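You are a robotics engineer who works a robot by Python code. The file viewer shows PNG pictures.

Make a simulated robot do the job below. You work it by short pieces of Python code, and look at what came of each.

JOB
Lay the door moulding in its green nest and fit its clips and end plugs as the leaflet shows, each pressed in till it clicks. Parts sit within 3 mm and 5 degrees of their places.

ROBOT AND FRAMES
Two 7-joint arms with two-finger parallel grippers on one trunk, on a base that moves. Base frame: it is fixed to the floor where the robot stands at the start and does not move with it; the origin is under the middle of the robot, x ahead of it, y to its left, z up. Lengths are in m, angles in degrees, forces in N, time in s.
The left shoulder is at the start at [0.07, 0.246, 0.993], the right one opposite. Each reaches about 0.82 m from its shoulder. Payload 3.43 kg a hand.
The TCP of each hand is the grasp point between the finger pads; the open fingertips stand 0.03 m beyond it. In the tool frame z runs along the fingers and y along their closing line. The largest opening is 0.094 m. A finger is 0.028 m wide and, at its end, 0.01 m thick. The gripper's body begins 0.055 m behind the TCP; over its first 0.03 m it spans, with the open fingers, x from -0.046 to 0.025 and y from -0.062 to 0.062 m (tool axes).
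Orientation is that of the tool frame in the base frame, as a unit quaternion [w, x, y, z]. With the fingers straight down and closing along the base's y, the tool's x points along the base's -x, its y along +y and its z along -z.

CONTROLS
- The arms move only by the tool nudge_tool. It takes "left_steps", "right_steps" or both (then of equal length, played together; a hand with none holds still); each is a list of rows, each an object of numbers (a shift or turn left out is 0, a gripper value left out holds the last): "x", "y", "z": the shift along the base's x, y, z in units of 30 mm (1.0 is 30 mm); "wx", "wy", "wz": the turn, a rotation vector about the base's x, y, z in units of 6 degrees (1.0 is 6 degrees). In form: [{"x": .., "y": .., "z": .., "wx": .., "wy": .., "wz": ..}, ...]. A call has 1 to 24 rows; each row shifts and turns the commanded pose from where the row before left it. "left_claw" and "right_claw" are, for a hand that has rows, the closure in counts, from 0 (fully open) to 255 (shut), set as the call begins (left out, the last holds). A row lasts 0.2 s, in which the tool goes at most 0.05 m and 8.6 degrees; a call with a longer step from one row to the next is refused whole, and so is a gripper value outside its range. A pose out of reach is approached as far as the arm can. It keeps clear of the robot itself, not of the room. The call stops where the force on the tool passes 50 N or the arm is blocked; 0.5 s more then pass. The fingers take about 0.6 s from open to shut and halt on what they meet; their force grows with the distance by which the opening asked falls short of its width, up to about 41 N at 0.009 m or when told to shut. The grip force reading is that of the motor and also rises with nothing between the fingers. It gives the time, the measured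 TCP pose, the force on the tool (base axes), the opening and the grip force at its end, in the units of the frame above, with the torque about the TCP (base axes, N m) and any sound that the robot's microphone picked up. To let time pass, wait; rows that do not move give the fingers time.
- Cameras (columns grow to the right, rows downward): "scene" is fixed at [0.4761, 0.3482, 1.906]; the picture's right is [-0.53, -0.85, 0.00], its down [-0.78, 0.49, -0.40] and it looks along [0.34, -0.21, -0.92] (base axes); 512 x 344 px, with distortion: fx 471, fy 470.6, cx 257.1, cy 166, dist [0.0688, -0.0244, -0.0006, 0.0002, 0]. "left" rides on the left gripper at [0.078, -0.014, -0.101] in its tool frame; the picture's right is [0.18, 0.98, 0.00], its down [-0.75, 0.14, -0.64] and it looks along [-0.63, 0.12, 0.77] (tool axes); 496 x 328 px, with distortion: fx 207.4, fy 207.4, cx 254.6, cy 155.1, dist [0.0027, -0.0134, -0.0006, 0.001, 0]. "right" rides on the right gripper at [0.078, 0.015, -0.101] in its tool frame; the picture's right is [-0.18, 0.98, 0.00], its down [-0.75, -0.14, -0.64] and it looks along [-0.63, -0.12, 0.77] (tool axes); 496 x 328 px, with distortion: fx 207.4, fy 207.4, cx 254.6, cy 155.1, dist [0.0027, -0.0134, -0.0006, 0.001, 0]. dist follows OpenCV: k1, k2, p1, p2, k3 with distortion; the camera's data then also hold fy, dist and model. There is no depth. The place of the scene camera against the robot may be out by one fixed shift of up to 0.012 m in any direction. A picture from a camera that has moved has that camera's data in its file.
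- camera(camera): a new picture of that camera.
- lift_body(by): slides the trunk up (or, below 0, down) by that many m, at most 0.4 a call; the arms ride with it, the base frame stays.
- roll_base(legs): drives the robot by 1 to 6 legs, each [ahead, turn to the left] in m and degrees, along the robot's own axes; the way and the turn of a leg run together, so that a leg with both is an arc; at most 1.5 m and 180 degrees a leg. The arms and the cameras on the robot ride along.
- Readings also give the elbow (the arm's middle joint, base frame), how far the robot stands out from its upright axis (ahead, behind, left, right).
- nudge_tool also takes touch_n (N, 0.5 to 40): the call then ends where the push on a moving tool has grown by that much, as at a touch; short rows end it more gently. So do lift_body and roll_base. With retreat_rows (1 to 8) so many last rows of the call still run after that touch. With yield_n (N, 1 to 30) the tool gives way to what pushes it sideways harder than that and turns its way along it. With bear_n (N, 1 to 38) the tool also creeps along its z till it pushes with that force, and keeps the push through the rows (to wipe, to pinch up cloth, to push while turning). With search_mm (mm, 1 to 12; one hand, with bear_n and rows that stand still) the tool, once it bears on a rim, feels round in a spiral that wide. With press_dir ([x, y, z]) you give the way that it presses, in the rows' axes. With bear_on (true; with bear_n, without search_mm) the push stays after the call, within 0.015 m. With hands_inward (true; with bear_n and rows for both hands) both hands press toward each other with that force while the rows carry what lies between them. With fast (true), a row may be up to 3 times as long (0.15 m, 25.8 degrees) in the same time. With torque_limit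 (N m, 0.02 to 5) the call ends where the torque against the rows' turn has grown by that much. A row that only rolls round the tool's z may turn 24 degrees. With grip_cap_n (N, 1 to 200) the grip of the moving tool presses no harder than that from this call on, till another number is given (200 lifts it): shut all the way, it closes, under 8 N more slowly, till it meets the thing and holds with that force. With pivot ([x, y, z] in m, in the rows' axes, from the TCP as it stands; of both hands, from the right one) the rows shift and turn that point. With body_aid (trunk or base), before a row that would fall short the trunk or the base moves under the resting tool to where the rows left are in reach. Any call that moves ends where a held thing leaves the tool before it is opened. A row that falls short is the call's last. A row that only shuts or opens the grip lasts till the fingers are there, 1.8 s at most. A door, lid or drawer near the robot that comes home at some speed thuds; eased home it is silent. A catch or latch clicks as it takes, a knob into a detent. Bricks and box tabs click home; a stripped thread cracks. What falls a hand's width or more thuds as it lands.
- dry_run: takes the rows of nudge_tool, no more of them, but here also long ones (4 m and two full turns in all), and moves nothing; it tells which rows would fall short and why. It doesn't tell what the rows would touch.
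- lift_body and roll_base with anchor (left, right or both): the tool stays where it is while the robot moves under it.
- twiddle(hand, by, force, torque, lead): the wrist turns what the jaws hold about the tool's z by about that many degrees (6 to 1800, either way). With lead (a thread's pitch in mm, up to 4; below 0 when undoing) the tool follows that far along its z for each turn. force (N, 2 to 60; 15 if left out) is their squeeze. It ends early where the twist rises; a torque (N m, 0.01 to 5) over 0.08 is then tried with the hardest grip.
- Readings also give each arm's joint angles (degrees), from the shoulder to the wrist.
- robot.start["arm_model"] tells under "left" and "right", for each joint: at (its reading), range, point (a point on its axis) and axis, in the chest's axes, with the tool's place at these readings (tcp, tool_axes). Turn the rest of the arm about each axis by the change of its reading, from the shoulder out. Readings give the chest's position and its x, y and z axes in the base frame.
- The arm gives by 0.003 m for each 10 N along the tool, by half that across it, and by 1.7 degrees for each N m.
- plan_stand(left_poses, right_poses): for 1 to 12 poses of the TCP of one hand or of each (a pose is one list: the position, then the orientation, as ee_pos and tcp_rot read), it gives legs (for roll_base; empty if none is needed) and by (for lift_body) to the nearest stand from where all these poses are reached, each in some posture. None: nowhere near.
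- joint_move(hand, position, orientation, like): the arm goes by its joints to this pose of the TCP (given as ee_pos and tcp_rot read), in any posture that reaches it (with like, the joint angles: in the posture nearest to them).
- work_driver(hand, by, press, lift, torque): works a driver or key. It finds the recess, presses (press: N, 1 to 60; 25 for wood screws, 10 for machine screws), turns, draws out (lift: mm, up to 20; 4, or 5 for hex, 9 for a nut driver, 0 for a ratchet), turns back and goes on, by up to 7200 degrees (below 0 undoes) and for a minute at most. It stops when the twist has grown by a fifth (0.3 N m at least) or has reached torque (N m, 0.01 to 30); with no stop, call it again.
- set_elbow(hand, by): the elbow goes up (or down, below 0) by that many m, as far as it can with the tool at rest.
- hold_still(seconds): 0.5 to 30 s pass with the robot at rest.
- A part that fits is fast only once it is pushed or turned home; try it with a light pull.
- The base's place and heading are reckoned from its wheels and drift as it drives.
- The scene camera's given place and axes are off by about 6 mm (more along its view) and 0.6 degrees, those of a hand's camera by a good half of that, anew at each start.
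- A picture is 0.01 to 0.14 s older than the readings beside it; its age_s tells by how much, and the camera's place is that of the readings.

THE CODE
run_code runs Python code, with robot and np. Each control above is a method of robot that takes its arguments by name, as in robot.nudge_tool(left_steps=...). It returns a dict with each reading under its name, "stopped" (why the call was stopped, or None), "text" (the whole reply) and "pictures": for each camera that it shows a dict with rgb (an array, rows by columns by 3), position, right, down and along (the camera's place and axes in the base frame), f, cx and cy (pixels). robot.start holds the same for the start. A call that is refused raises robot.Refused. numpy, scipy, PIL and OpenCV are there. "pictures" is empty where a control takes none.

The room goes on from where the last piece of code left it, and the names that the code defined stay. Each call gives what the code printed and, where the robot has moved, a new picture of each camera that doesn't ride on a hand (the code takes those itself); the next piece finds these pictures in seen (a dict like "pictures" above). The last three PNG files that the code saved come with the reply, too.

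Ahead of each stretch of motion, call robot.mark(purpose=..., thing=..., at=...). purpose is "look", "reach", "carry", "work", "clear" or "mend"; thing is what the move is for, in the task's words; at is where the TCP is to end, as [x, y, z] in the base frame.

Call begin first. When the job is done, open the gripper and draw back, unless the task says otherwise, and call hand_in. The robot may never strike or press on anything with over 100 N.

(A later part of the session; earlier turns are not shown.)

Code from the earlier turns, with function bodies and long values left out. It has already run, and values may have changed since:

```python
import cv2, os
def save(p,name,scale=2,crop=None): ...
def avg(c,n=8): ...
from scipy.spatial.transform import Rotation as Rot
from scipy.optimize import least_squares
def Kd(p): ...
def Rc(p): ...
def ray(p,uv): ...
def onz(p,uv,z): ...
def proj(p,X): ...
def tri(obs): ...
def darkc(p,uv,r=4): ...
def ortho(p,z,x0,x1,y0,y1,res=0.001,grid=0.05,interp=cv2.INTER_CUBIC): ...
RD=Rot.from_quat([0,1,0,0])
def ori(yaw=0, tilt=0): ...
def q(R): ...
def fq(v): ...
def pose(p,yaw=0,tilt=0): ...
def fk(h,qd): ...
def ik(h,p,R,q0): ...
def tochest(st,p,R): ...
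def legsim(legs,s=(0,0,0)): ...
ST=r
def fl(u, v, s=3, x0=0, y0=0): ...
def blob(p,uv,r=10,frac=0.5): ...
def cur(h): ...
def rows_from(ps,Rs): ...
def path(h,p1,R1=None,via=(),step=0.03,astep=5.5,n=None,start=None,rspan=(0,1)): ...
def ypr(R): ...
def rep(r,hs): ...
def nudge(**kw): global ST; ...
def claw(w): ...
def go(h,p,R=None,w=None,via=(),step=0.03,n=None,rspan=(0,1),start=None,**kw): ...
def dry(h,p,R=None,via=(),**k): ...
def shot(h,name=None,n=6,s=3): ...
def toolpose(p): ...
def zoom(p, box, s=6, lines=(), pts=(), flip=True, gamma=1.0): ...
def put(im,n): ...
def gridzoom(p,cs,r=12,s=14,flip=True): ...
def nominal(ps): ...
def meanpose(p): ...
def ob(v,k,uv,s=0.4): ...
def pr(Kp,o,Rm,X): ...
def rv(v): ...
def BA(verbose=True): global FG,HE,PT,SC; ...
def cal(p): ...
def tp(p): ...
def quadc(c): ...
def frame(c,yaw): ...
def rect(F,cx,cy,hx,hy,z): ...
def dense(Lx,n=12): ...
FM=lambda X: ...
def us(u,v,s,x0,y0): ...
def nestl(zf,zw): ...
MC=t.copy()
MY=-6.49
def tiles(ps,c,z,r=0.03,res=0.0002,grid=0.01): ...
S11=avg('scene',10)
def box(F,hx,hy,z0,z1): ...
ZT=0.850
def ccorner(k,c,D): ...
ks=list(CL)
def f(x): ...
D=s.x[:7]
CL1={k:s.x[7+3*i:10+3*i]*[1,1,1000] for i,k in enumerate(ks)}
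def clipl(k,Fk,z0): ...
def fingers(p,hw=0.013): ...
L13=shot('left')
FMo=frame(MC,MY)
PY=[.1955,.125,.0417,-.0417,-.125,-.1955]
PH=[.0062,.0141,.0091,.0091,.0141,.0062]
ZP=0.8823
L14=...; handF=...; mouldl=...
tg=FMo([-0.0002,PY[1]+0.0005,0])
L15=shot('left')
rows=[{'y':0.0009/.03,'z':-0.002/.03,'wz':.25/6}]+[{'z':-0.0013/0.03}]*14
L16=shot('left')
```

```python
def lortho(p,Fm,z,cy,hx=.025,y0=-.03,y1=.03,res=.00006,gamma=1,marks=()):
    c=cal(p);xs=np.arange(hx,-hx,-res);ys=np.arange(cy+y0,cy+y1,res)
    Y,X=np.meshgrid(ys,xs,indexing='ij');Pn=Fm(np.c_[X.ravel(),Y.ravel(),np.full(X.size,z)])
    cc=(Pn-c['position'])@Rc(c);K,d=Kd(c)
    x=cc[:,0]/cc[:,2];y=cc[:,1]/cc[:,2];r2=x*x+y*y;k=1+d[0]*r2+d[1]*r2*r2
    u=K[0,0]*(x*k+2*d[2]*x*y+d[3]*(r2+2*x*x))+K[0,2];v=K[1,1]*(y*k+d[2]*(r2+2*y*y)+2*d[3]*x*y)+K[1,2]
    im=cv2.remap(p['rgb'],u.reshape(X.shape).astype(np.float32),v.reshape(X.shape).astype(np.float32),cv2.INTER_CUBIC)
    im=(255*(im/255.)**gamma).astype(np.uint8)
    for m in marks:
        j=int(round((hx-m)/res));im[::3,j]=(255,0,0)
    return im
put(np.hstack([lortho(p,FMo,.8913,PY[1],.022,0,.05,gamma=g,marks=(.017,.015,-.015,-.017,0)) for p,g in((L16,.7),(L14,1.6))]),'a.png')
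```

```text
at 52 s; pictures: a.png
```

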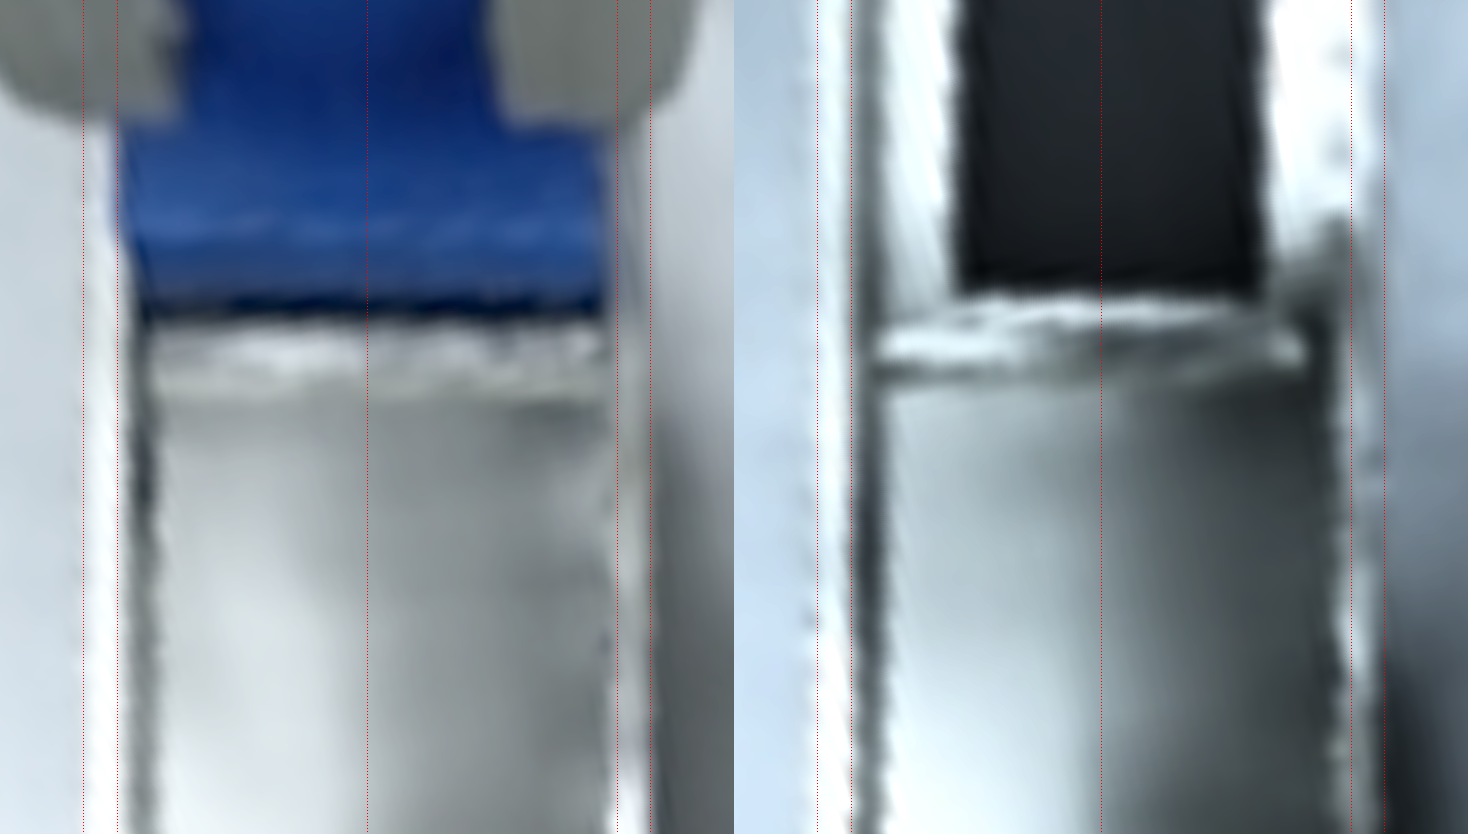

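```python
robot.mark(purpose='work',thing='blue clip',at=[0.8235,0.356,0.923])
r=nudge(left_steps=[{},{}],bear_n=25,search_mm=2)
L17=shot('left');print(tp(L17)[0],ypr(tp(L17)[1]))
put(zoom(cal(L17),(170,170,300,328),7,mouldl(FMo)[:1]),'b.png')
```

```text
t 54.9 stopped: stopped in row 2 (left hand): it sank and bears again, or is held from two sides; the commanded pose is now the measured one chest [0.359, 0.2511, 1.0938]
left [0.8245, 0.3568, 0.9242] [-96.81   0.26   0.23] F [-2.1, -1.1, 2.8] M [0.02, 0.06, 0.03] w 0.0166 40.6 q [146.8, 97.5, 38.9, 137.6, -48.6, -121.9, 19.7]
  >> left_mean force: [0.45, 0.31, 7.44]
  >> right_mean force: [-0.16, 0.1, -0.07]
  >> left joints allow a turn about the tool's z of: [200.0, -150.0]
  >> the left tool went since the first touch: [0.0006, 0.0005, -0.0025]
  >> heard: snap
  >> stopped in row 2 (left hand): it sank and bears again, or is held from two sides; the commanded pose is now the measured one
[0.8239 0.3566 0.924 ] [-96.8415   0.2335   0.2656]
at 55 s; pictures: scene, b.png
```

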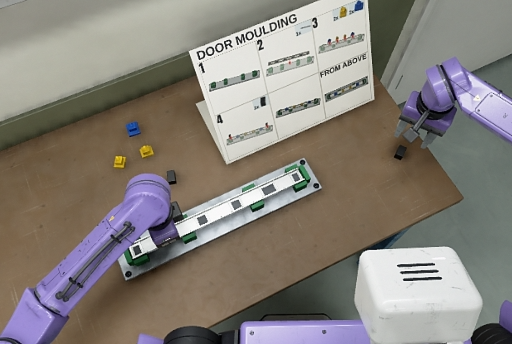

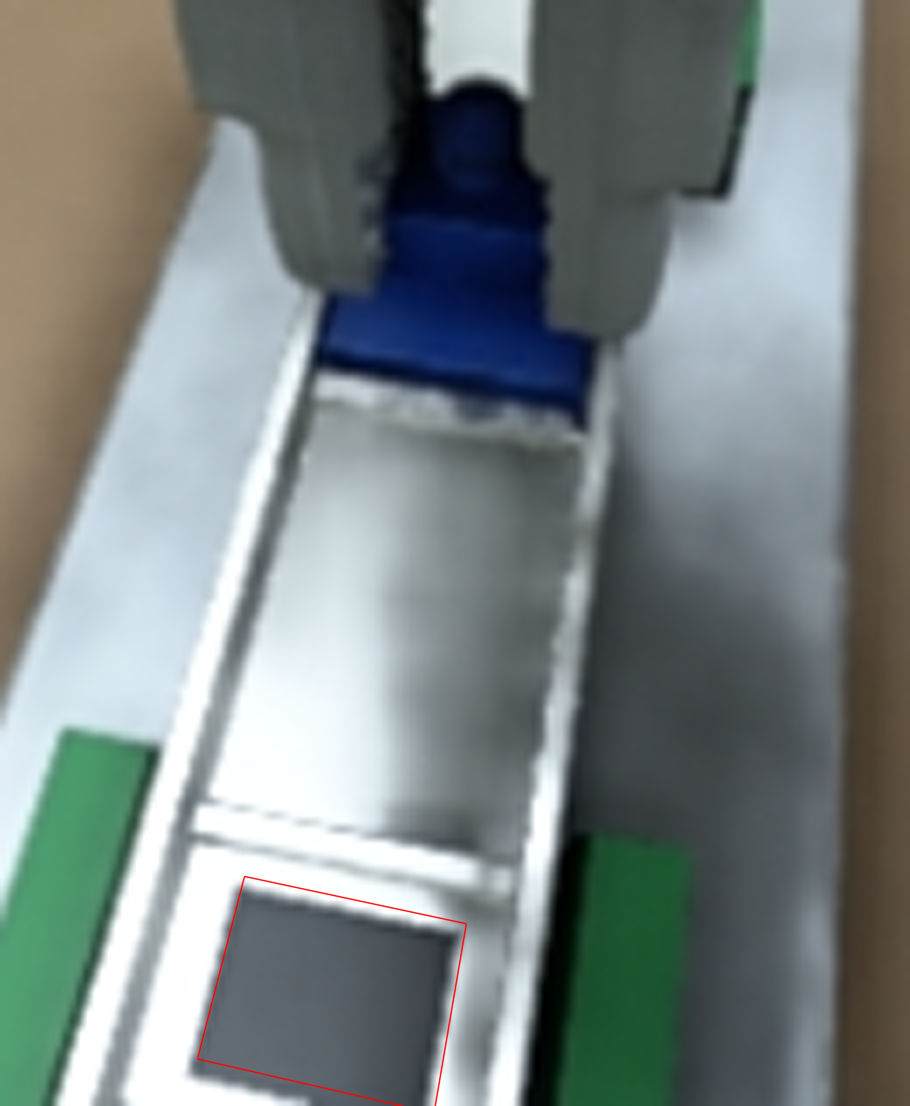

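```python
robot.mark(purpose='clear',thing='blue clip',at=[0.83,0.356,0.98])
nudge(left_steps=[{'z':0.0005/.03}],left_claw=claw(0.036))
c=CL1['yelB']
robot.mark(purpose='reach',thing='yellow clip',at=[c[0],c[1],0.891])
go('left',(c[0]-.001,c[1]-.001,0.935),ori(c[2]-90),via=[(0.824,0.3565,0.995),(c[0]-.01,c[1],0.99)],rspan=(.2,1))
L18=shot('left','l.png',s=2);print(tp(L18)[0],ypr(tp(L18)[1]));S18=avg('scene',8)
ls=sum([clipl(k,frame(CL1[k],CL1[k][2]),ZT) for k in ks[1:]],[])
put(zoom(cal(L18),(120,170,290,310),8,ls),'a.png')
put(zoom(cal(L18),(205,190,265,245),16),'b.png')
```

```text
t 55.7 stopped: None chest [0.3593, 0.2511, 1.0943]
left [0.8256, 0.3576, 0.9231] [-96.81   0.26   0.23] F [-0.3, -0.3, 1.1] M [-0.01, 0.02, 0.01] w 0.0356 0.1 q [146.7, 97.6, 38.8, 137.4, -48.9, -121.8, 19.4]
  >> left joints allow a turn about the tool's z of: [200.0, -150.0]
t 58.6 stopped: None chest [0.3593, 0.2511, 1.0947]
left [1.0492, 0.3016, 0.9357] [-99.82  -0.15   0.18] F [-0.1, 0.6, -0.1] M [0.01, -0.04, -0.01] w 0.0356 0.1 q [121.3, 55.5, 49.7, 80.2, -41.6, -95.5, -22.6]
  >> left joints allow a turn about the tool's z of: [160.0, -250.0]
[1.0487 0.301  0.9355] [-99.8254  -0.1708   0.1408]
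at 59 s; pictures: scene, l.png, a.png, b.png
```

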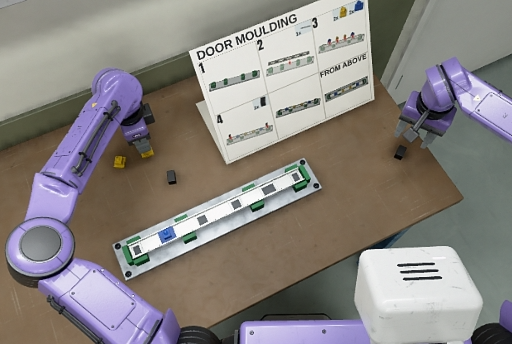

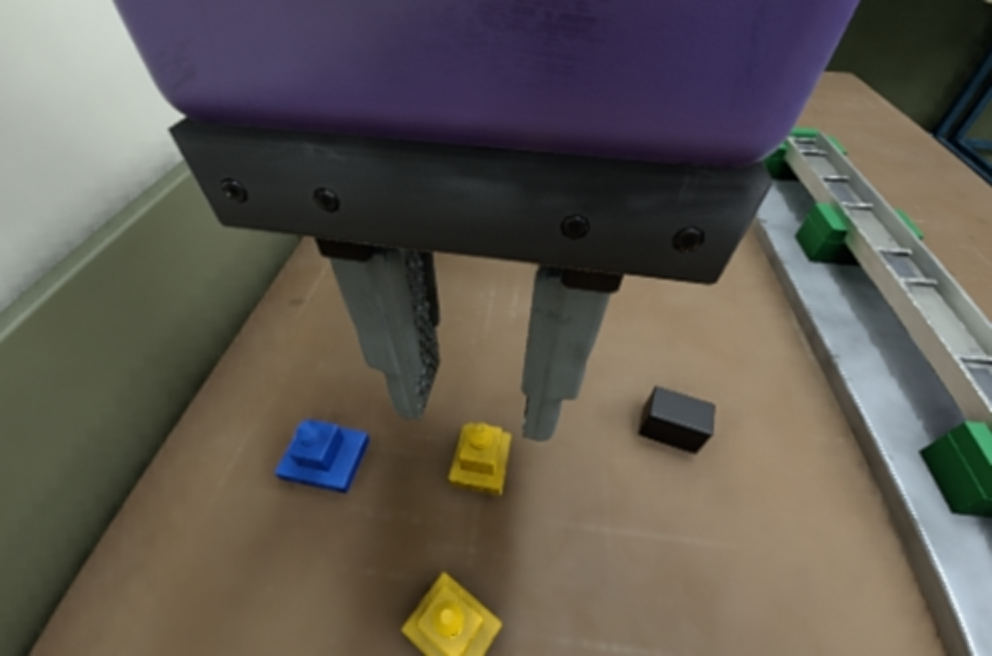

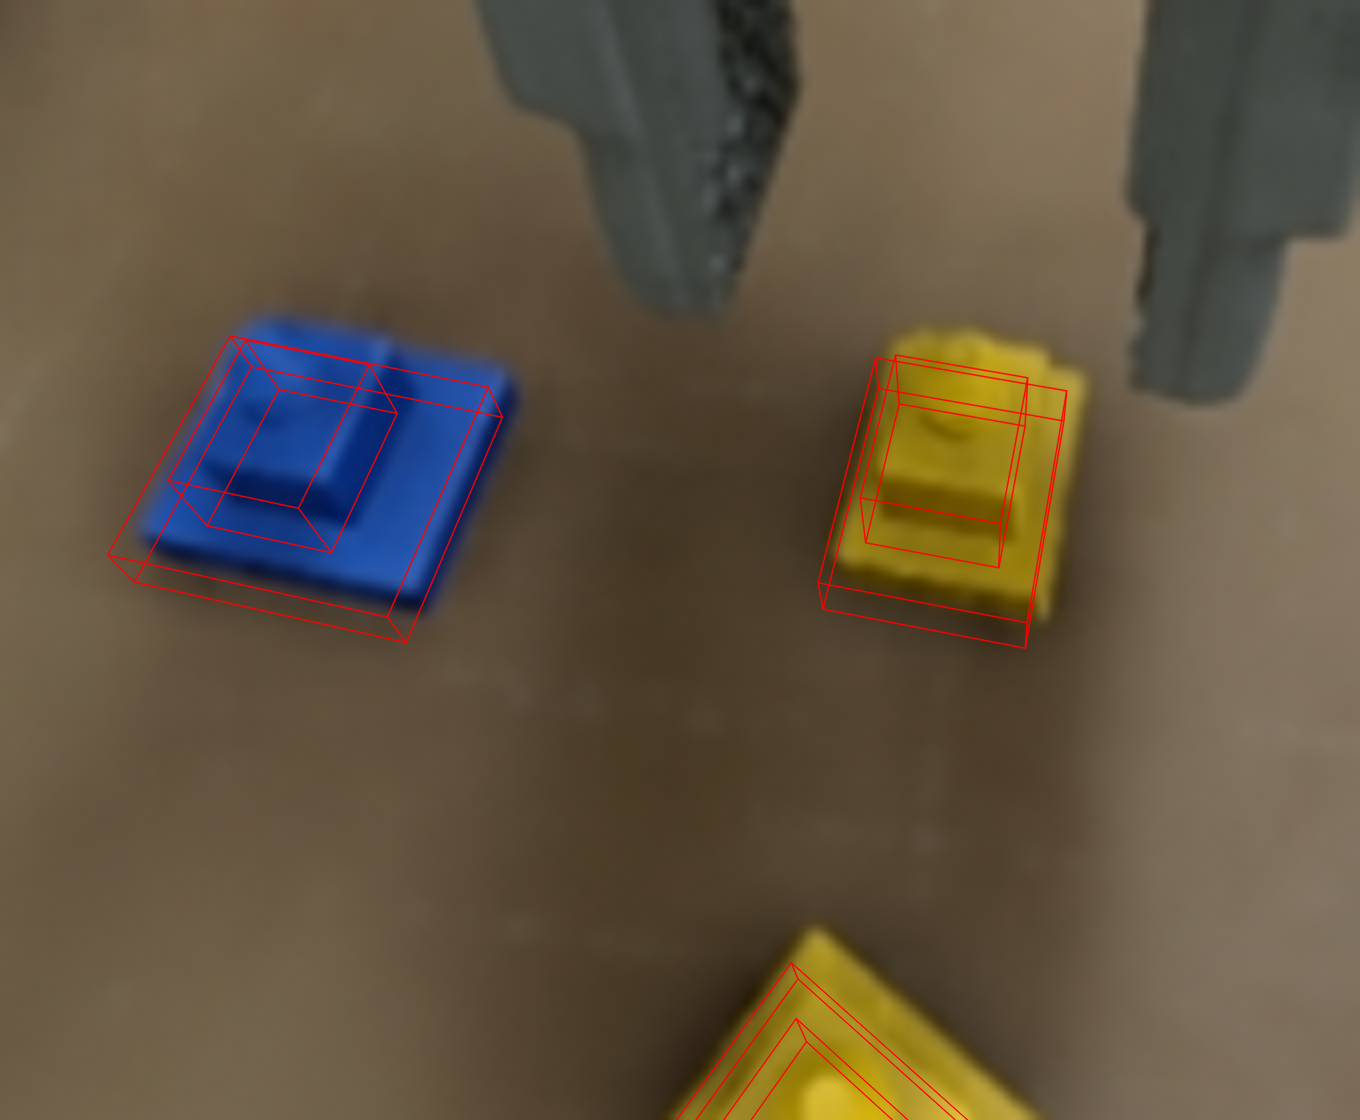

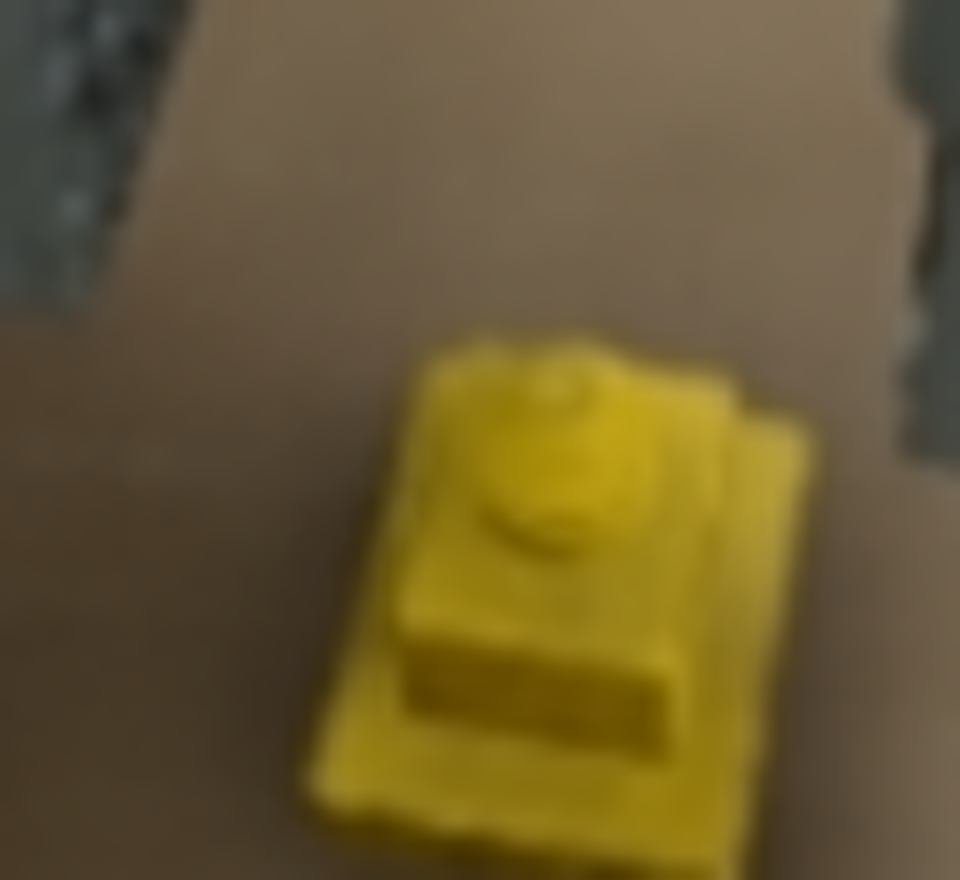

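```python
def fitclip(p,k,obs,x0,Dd=None):
    c=cal(p);Dd=D if Dd is None else Dd
    s=least_squares(lambda x:np.concatenate([proj(c,frame(x[:2],x[2]*1e3)(ccorner(k,cc,Dd)+[0,0,ZT]))[0]-u for cc,u in obs]),np.array(x0)*[1,1,1e-3])
    print(k,s.x*[1,1,1e3],'rms',np.sqrt(np.mean(s.fun**2)));return s.x*[1,1,1e3]
g=lambda L_:[(c,fl(*u,8,120,170)) for c,u in L_]
CL1['yelB']=fitclip(L18,'yelB',g([((1,1,1),(836,560)),((1,-1,1),(1047,600)),((1,-1,-1),(1088,373)),((3,1,1),(875,478)),((3,-1,1),(1018,500)),((3,-1,-1),(1050,348)),((2,1,1),(881,515)),((2,-1,1),(1014,541))]),CL1['yelB'])
CL1['blueB']=fitclip(L18,'blueB',g([((1,1,1),(138,532)),((1,-1,1),(412,592)),((1,-1,-1),(507,366)),((0,-1,1),(430,613)),((3,1,1),(200,461)),((3,-1,1),(322,483)),((3,-1,-1),(390,340)),((2,-1,1),(356,527))]),CL1['blueB'])
CL1['yelA']=fitclip(L18,'yelA',[((1,-1,-1),fl(816,924,8,120,170)),((1,1,-1),fl(401,629,2)),((1,-1,1),fl(502,624,2))],CL1['yelA'])
def scene_mould(S,idx):
    c=cal(S);out=[]
    for i in idx:
        u=proj(c,FMo([0,PY[i],ZP]))[0];X=onz(c,blob(S,u,9,.45)[0],ZP)
        out.append((Rot.from_euler('z',-MY,degrees=True).apply(X-FMo([0,PY[i],ZP]))*1e3)[:2])
    return np.round(out,2)
print(scene_mould(S11,[1,2,3,4]).tolist(),scene_mould(S18,[2,3,4]).tolist())
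c=CL1['yelB']
go('left',(c[0],c[1],0.891),ori(c[2]-90),start=tp(L18),step=0.015)
nudge(left_steps=[{}],left_claw=255)
L19=shot('left');print(tp(L19)[0],ypr(tp(L19)[1]))
put(zoom(cal(L19),(190,150,290,250),10,clipl('y',handF(L19,(0,0,tp(L19)[0][2]-ZT),90),0)),'a.png')
put(zoom(cal(L18),(310,185,370,235),16),'b.png')
put(zoom(cal(L18),(376,55,496,270),6),'c.png')
```

```text
yelB [  1.0482   0.3008 -10.6172] rms 0.45816501120710007
blueB [  1.1224   0.3    -10.3522] rms 0.3137618324999117
yelA [ 1.0575  0.3669 53.4693] rms 0.17850615301705516
[[0.08, -0.88], [-0.09, -0.53], [0.15, -0.92], [0.28, -0.59]] [[0.41, 0.38], [0.61, -0.11], [0.91, 0.34]]
t 59.9 stopped: None chest [0.3594, 0.2511, 1.0947]
left [1.0494, 0.3011, 0.8894] [-100.87   -0.07    0.09] F [0.4, 0.4, 0.2] M [-0.01, 0.01, -0.01] w 0.0356 0.0 q [116.9, 55.3, 48.5, 80.6, -45.5, -88.6, -26.1]
  >> left joints allow a turn about the tool's z of: [150.0, -260.0]
t 60.5 stopped: None chest [0.3594, 0.2511, 1.0947]
left [1.0494, 0.3011, 0.8891] [-100.87   -0.07    0.09] F [-0.8, 0.6, 0.0] M [-0.01, 0.02, 0.01] w 0.0147 40.7 q [116.9, 55.3, 48.5, 80.5, -45.5, -88.5, -26.1]
  >> left_mean force: [0.11, 0.13, 0.17]
  >> right_mean force: [-0.09, 0.3, 0.04]
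  >> left joints allow a turn about the tool's z of: [150.0, -260.0]
[1.0484 0.3011 0.8897] [-100.8442   -0.1061    0.0636]
at 61 s; pictures: scene, a.png, b.png, c.png
```

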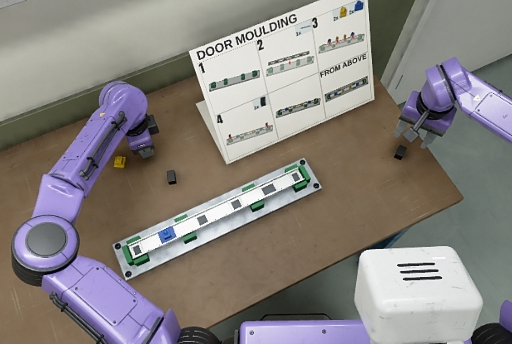

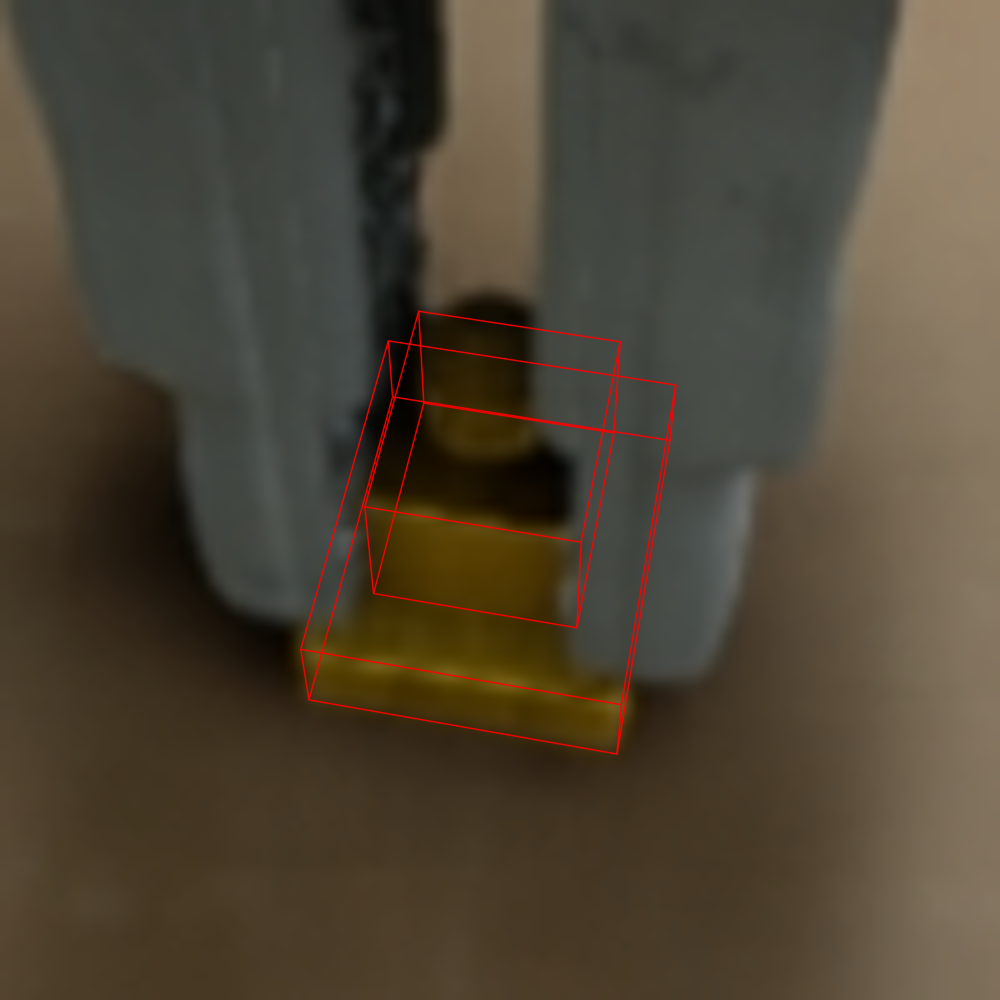

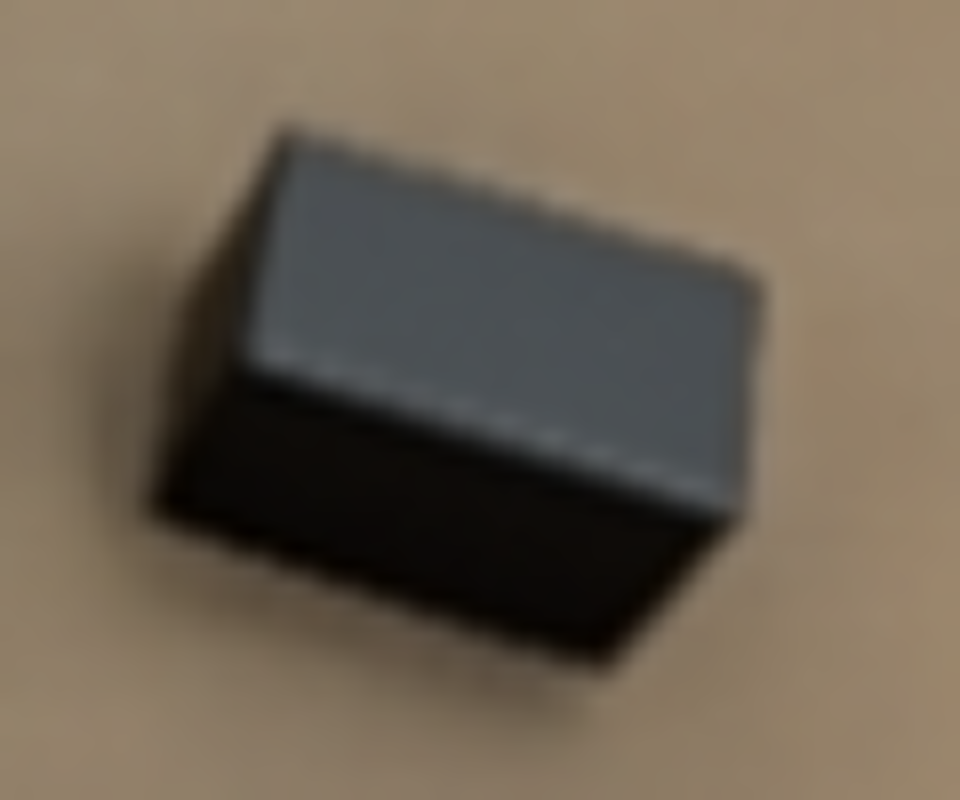

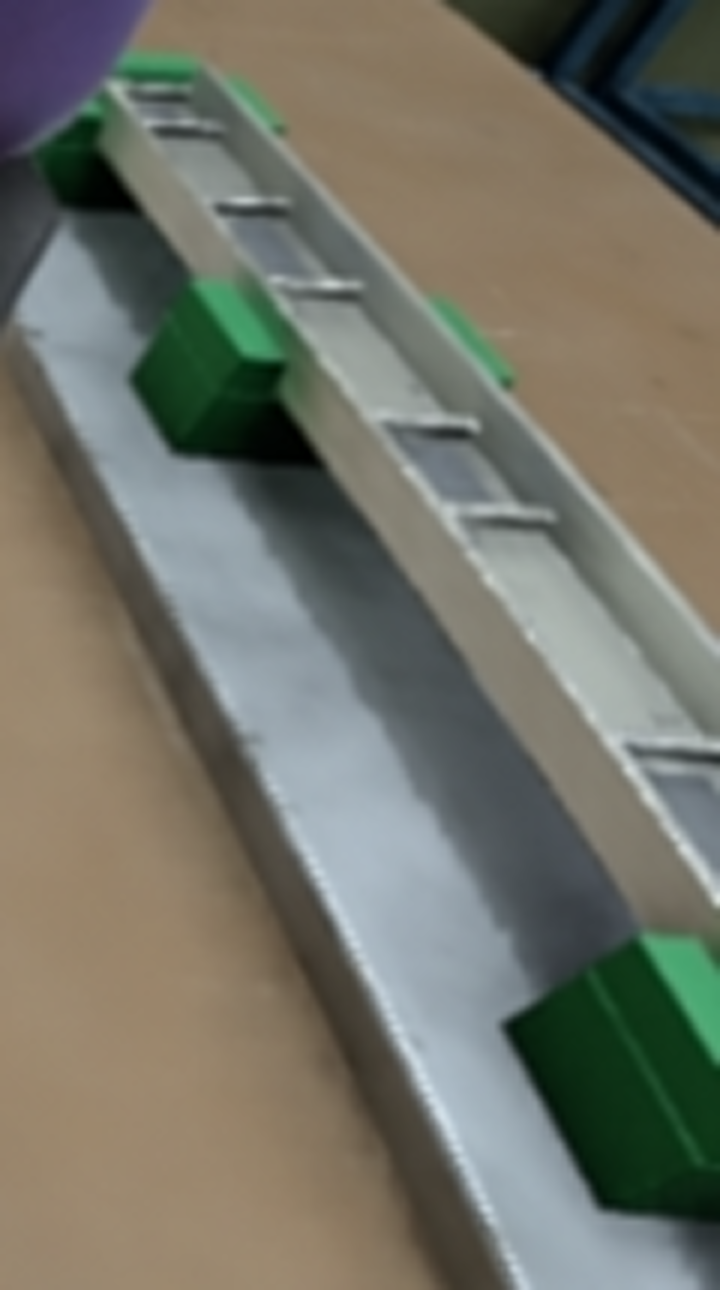

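```python
MC=FMo([0.0005,0.0007,0]);FMo=frame(MC,MY)
tg=FMo([-0.0007,PY[3],0]);print(tg)
t=tp(L19)[0];via=[(t[0],t[1],0.975),(0.87,0.235,1.005)]
dry('left',(tg[0],tg[1],0.915),ori(MY),via=via)
robot.mark(purpose='carry',thing='yellow clip',at=[tg[0],tg[1],0.922])
go('left',(tg[0],tg[1],0.975),ori(MY),via=via,start=tp(L19),rspan=(.12,1))
L20=shot('left','l.png',s=2);print(tp(L20)[0],ypr(tp(L20)[1]),ST['left_elbow'])
put(zoom(cal(L20),(120,170,370,290),6,mouldl(FMo)+clipl('y',handF(L20,(.0007,0,.0397),90),0)[:2]),'b.png')
```

```text
[0.8049 0.1911 0.    ]
every row is in reach
t 65.4 stopped: None chest [0.3593, 0.2513, 1.0947]
left [0.8044, 0.1915, 0.9765] [-6.54  0.11 -0.12] F [-0.4, 0.2, -0.2] M [-0.02, -0.03, -0.02] w 0.0147 40.3 q [152.6, 37.7, 34.5, 122.6, -30.8, -75.2, 98.0]
  >> left joints allow a turn about the tool's z of: [330.0, -120.0]
[0.8042 0.1918 0.9766] [-6.453   0.0627 -0.1726] [0.7456, 0.4954, 1.297]
at 65 s; pictures: scene, l.png, b.png
```

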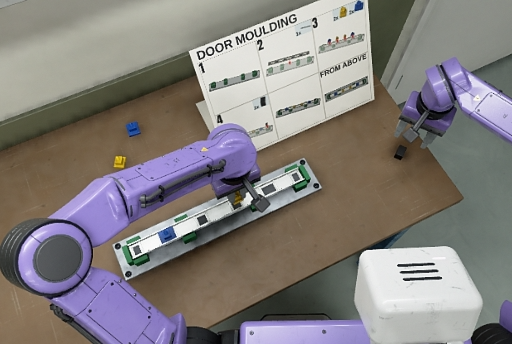

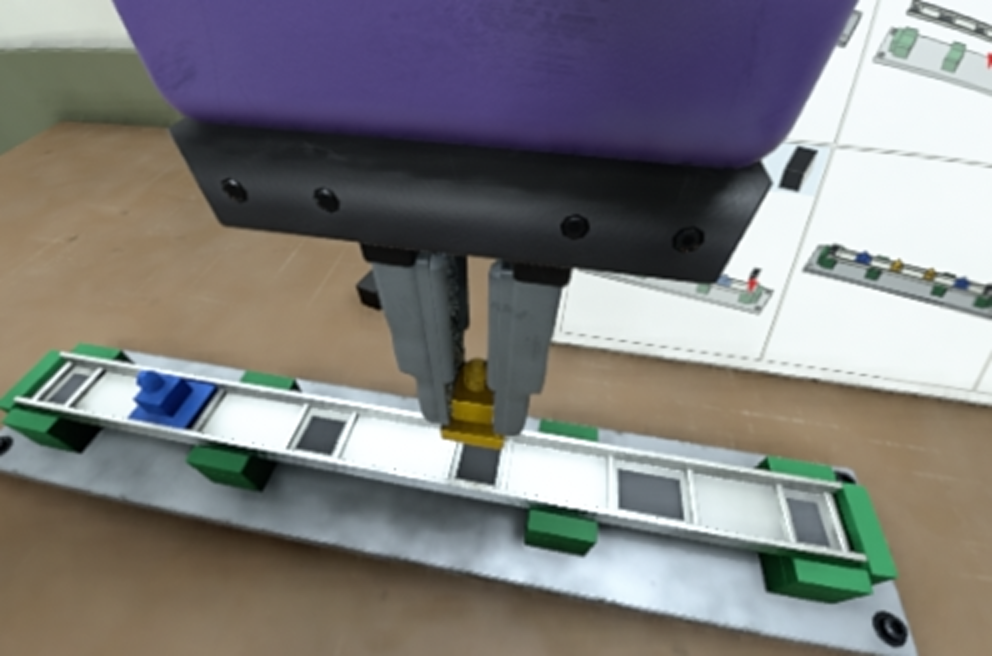

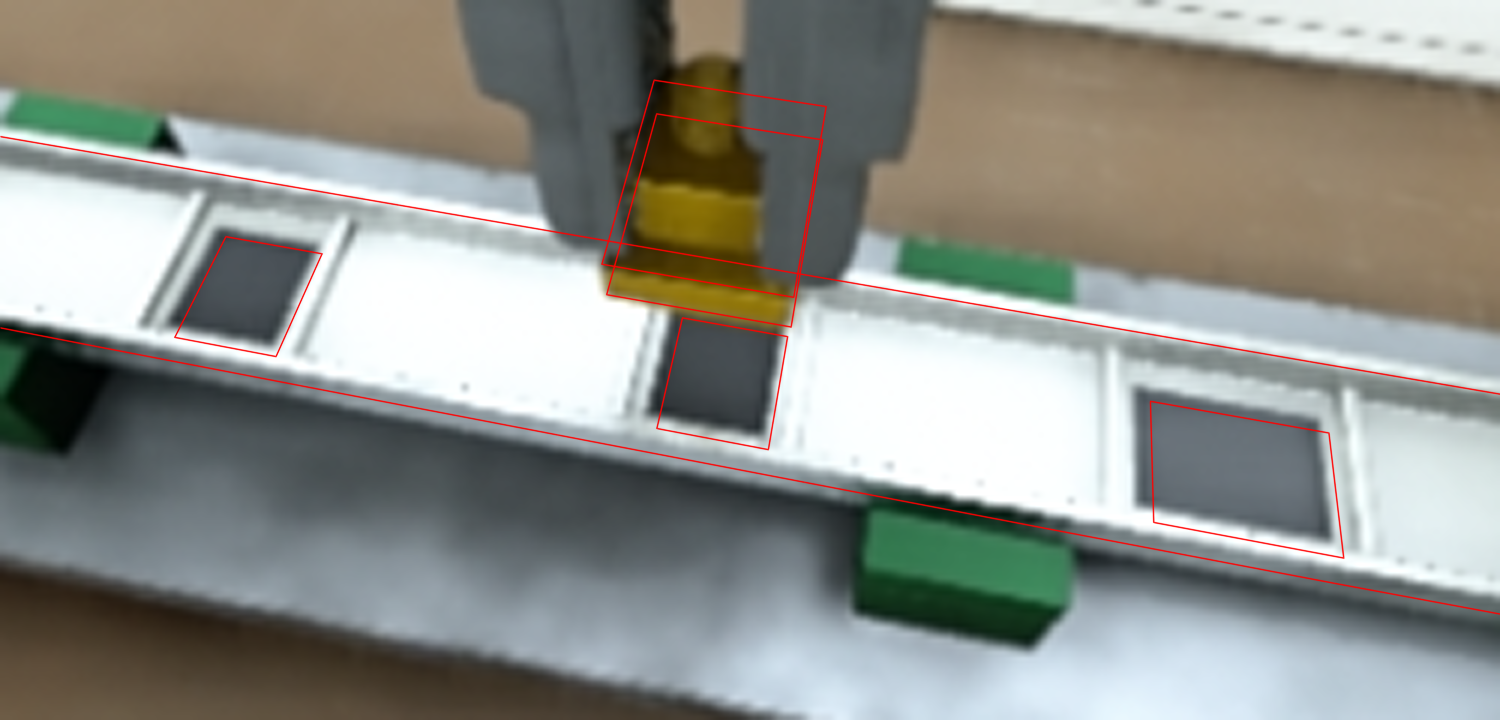

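```python
from scipy.ndimage import map_coordinates, gaussian_filter1d
def fitm(p,idx,x0=(0,0,0,0),freez=False,skip=(),rng=3.5,fyaw=True):
    c=cal(p);g=p['rgb'].astype(float).mean(2);x=np.r_[np.array(x0,float),0]
    def P3(x,Lc,N): return frame(FMo([x[0],x[1],0]),MY+x[2]*1e3)(Lc+N*x[4]+[0,0,ZP+x[3]])
    Lc=[];N=[]
    for i in idx:
        for a in np.linspace(-.7,.7,7):
            for s in(1,-1):
                if (i,'x',s) not in skip:Lc.append([s*.0098,PY[i]+a*PH[i],0]);N.append([s,0,0])
                if (i,'y',s) not in skip:Lc.append([a*.0098,PY[i]+s*PH[i],0]);N.append([0,s,0])
    Lc=np.array(Lc);N=np.array(N,float)
    for it in range(4):
        u=proj(c,P3(x,Lc,N));tt=proj(c,P3(x,Lc+np.cross(N,[0,0,1])*.001,N))-u;tt/=np.linalg.norm(tt,axis=1)[:,None]
        n=np.c_[-tt[:,1],tt[:,0]];n*=np.sign((n*(proj(c,P3(x,Lc+N*.001,N))-u)).sum(1))[:,None]
        r_=rng if it<2 else 2;ss=np.arange(-r_,r_+.01,.1);e=[];ok=[]
        for a,b in zip(u,n):
            Q=a+ss[:,None]*b;v=map_coordinates(g,[Q[:,1],Q[:,0]],order=1,mode='nearest');dv=gaussian_filter1d(v,5,order=1,mode='nearest');j=dv.argmax()
            e.append(a+ss[j]*b);ok.append(dv[j]>.6 and 3<a[0]<492 and 3<a[1]<324)
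        e=np.array(e);ok=np.array(ok)
        s=least_squares(lambda y:np.r_[((proj(c,P3(y,Lc,N))-e)*n).sum(1)[ok],y[3]*(10 if freez else 1e6),y[2]*(1e3 if fyaw else 1e6)],x,x_scale=1e-3,loss='soft_l1',f_scale=.3);x=s.x
    print('fit dx dy yaw dz grow',np.round(x*1e3,2),'n',ok.sum(),'rms',round(float(np.sqrt(np.mean(s.fun**2))),2))
    return frame(FMo([x[0],x[1],0]),MY+x[2]*1e3),MY+x[2]*1e3
fitm(L20,[0,2,3,4,5],(.0015,.0017,0,0),True,skip=[(3,'x',1)])
Fl,yl=fitm(L20,[2,3,4],(.0015,.0017,0,0),skip=[(3,'x',1)])
tg=Fl([-0.0007,PY[3],0]);print(tg)
go('left',(tg[0],tg[1],0.937),ori(yl),start=tp(L20),step=0.015)
L21=shot('left');print(tp(L21)[0],ypr(tp(L21)[1]))
fitm(L21,[2,4,5],(.0015,.0017,0,0),True)
Fl,yl=fitm(L21,[2,4],(.0015,.0017,0,0))
H=handF(L21,(.0007,0,.0397),90);print('clip',H([0,0,0]),'pocket',Fl([0,PY[3],ZP]))
put(zoom(cal(L21),(100,160,390,270),5,mouldl(Fl)+clipl('y',H,0)[:2]),'b.png')
```

```text
fit dx dy yaw dz grow [ 1.74  1.75  0.13 -0.12  0.37] n 132 rms 0.43
fit dx dy yaw dz grow [ 1.82  1.77  0.13 -0.    0.46] n 77 rms 0.35
[0.807  0.1927 0.    ]
t 66.7 stopped: None chest [0.3593, 0.251, 1.0944]
left [0.8065, 0.1927, 0.9363] [-6.65  0.11 -0.01] F [-0.7, -0.5, -1.6] M [0.02, -0.01, -0.01] w 0.0147 41.0 q [147.8, 37.0, 32.9, 123.7, -37.8, -69.1, 98.2]
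  >> left joints allow a turn about the tool's z of: [300.0, -140.0]
[0.8065 0.1927 0.9365] [-6.5973  0.0775 -0.0853]
fit dx dy yaw dz grow [ 1.7   2.38  0.08 -0.35  0.24] n 84 rms 0.44
fit dx dy yaw dz grow [ 1.53  2.48  0.09 -0.    0.26] n 56 rms 0.57
clip [0.8072 0.1925 0.8968] pocket [0.8074 0.1933 0.8823]
at 67 s; pictures: scene, b.png
```

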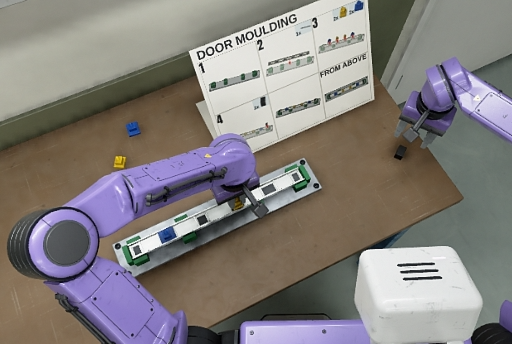

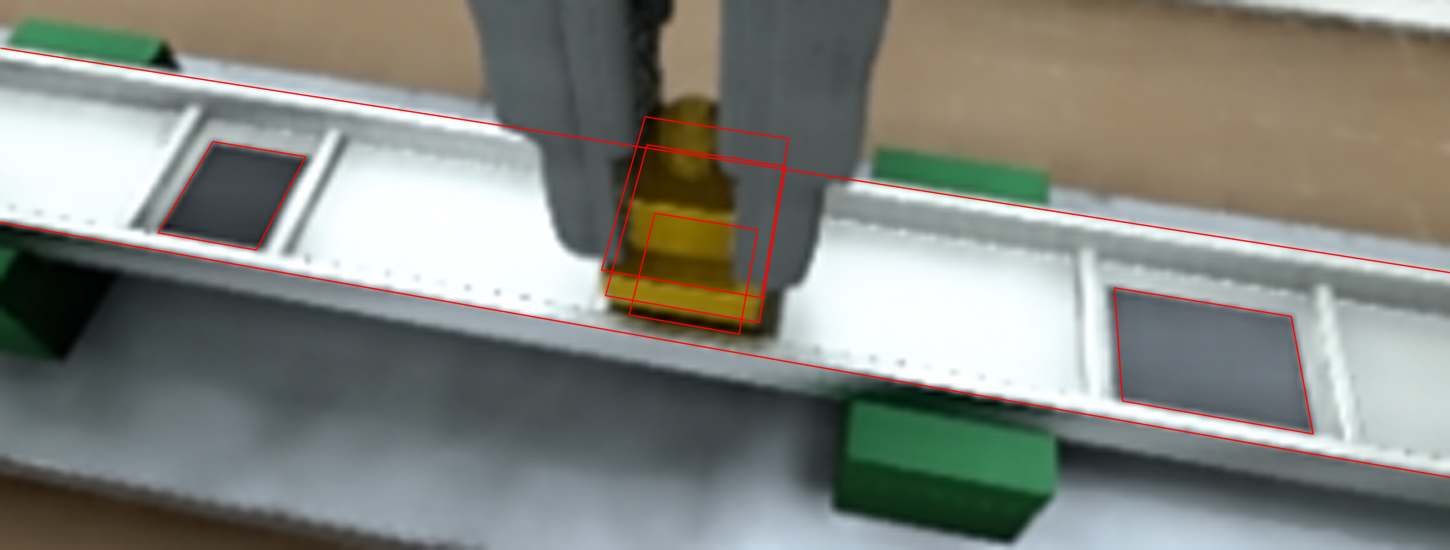

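```python
nudge(left_steps=[{'x':.0002/.03,'y':.0008/.03,'z':-.0045/.03,'wz':.2/6}])
robot.mark(purpose='work',thing='yellow clip',at=[0.8067,0.1935,0.922])
r=nudge(left_steps=[{},{}],bear_n=25,search_mm=2)
L22=shot('left');print(tp(L22)[0],ypr(tp(L22)[1]))
Fl,yl=fitm(L22,[2,4],(.0015,.002,0,0))
put(zoom(cal(L22),(150,160,340,260),8,clipl('y',frame(Fl([0,PY[3],0]),yl+90),ZP)[1:2]),'b.png')
```

```text
t 67.5 stopped: None chest [0.3593, 0.2511, 1.0944]
left [0.8071, 0.1946, 0.9315] [-6.31  0.11 -0.12] F [0.3, 0.9, -0.5] M [0.02, -0.02, 0.02] w 0.0147 41.0 q [147.4, 36.8, 32.5, 123.8, -38.5, -68.3, 98.3]
  >> left joints allow a turn about the tool's z of: [300.0, -140.0]
t 70.3 stopped: stopped in row 2 (left hand): it sank and bears again, or is held from two sides; the commanded pose is now the measured one chest [0.3588, 0.2513, 1.094]
left [0.8064, 0.1933, 0.9233] [-5.96 -0.23  0.01] F [-0.7, 0.4, 3.1] M [-0.01, 0.07, 0.02] w 0.0147 40.9 q [146.7, 35.6, 31.7, 123.8, -39.7, -66.2, 98.3]
  >> left_mean force: [0.39, 0.48, 7.23]
  >> right_mean force: [0.0, -0.08, -0.11]
  >> left joints allow a turn about the tool's z of: [300.0, -140.0]
  >> the left tool went since the first touch: [0.0001, -0.0003, -0.0007]
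  >> heard: snap
  >> stopped in row 2 (left hand): it sank and bears again, or is held from two sides; the commanded pose is now the measured one
[0.8068 0.1925 0.9237] [-5.9477 -0.204   0.0162]
fit dx dy yaw dz grow [ 2.14  2.42  0.17 -0.    0.31] n 56 rms 0.58
at 70 s; pictures: scene, b.png
```

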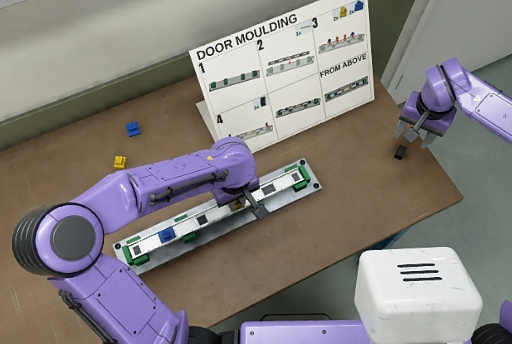

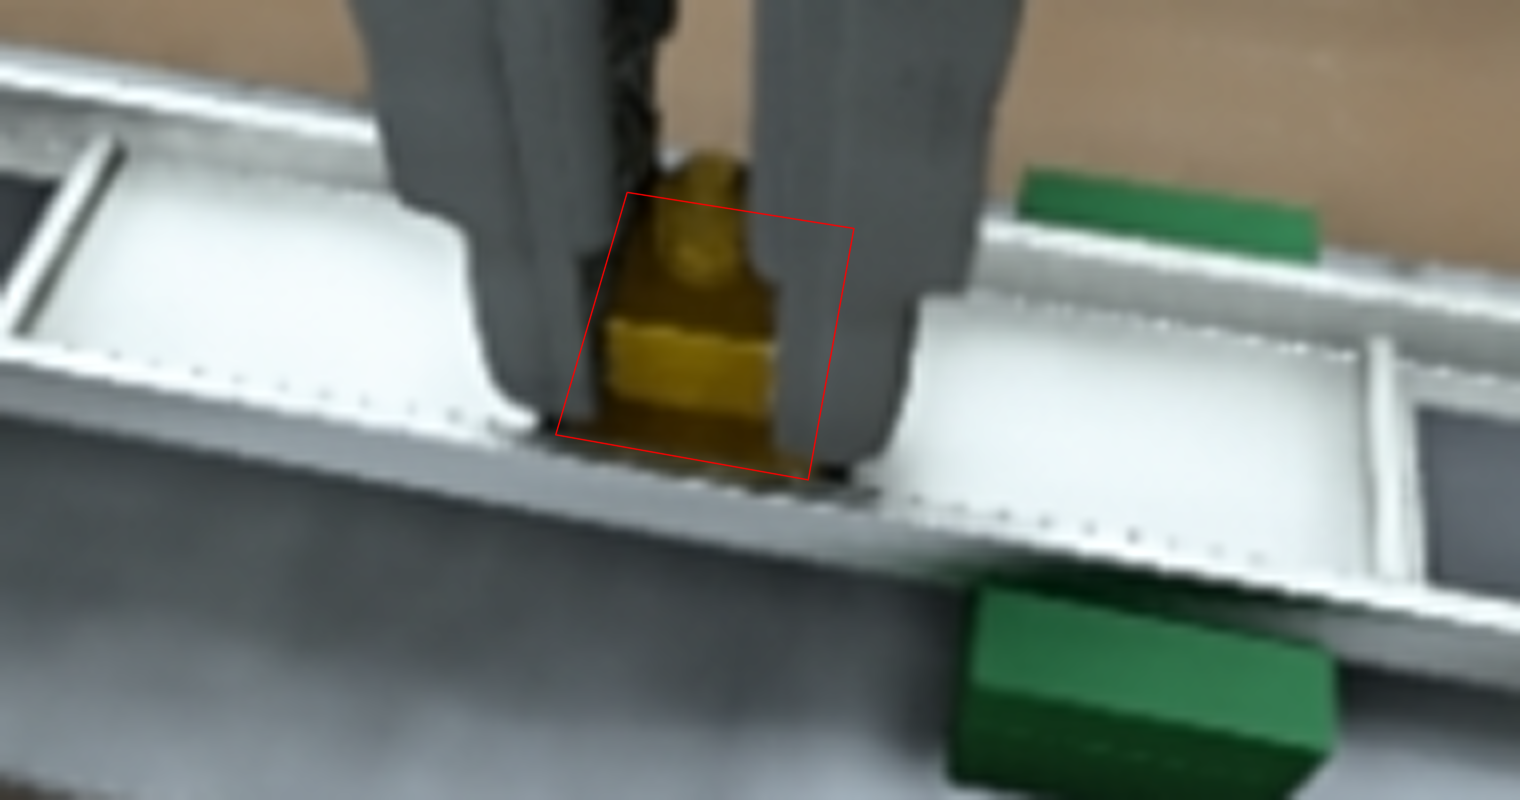

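```python
robot.mark(purpose='clear',thing='yellow clip',at=[0.81,0.195,0.98])
nudge(left_steps=[{'z':0.001/.03}],left_claw=claw(0.036))
c=CL1['blueB'];t=cur('left')[0]
robot.mark(purpose='reach',thing='blue clip',at=[c[0],c[1],0.891])
via=[(t[0],t[1],0.995),(c[0]-.02,c[1],0.99)]
dry('left',(c[0],c[1],0.89),ori(c[2]),via=via)
go('left',(c[0],c[1]+.001,0.935),ori(c[2]),via=via,rspan=(.2,1))
L23=shot('left','l.png',s=2);print(tp(L23)[0],ypr(tp(L23)[1]));S23=avg('scene',8)
put(zoom(cal(L23),(205,195,275,260),14,clipl('b',frame(c,c[2]),ZT)[1:2]),'a.png')
```

```text
t 70.8 stopped: None chest [0.3592, 0.251, 1.0943]
left [0.8069, 0.1931, 0.9237] [-5.96 -0.23  0.01] F [-0.5, 0.4, -0.1] M [0.0, 0.03, 0.02] w 0.0356 0.0 q [146.6, 35.6, 31.7, 123.7, -39.7, -66.2, 98.2]
  >> left joints allow a turn about the tool's z of: [300.0, -140.0]
every row is in reach
t 74.5 stopped: None chest [0.3592, 0.251, 1.094]
left [1.123, 0.3002, 0.9352] [-10.33  -0.01  -0.11] F [0.0, -0.5, 0.6] M [0.03, 0.0, 0.0] w 0.0356 0.1 q [116.4, 37.5, 35.4, 51.0, -21.9, -92.0, 47.0]
  >> left joints allow a turn about the tool's z of: [230.0, -140.0]
[1.1228 0.3    0.9349] [-10.2562  -0.0211  -0.1373]
at 74 s; pictures: scene, l.png, a.png
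```

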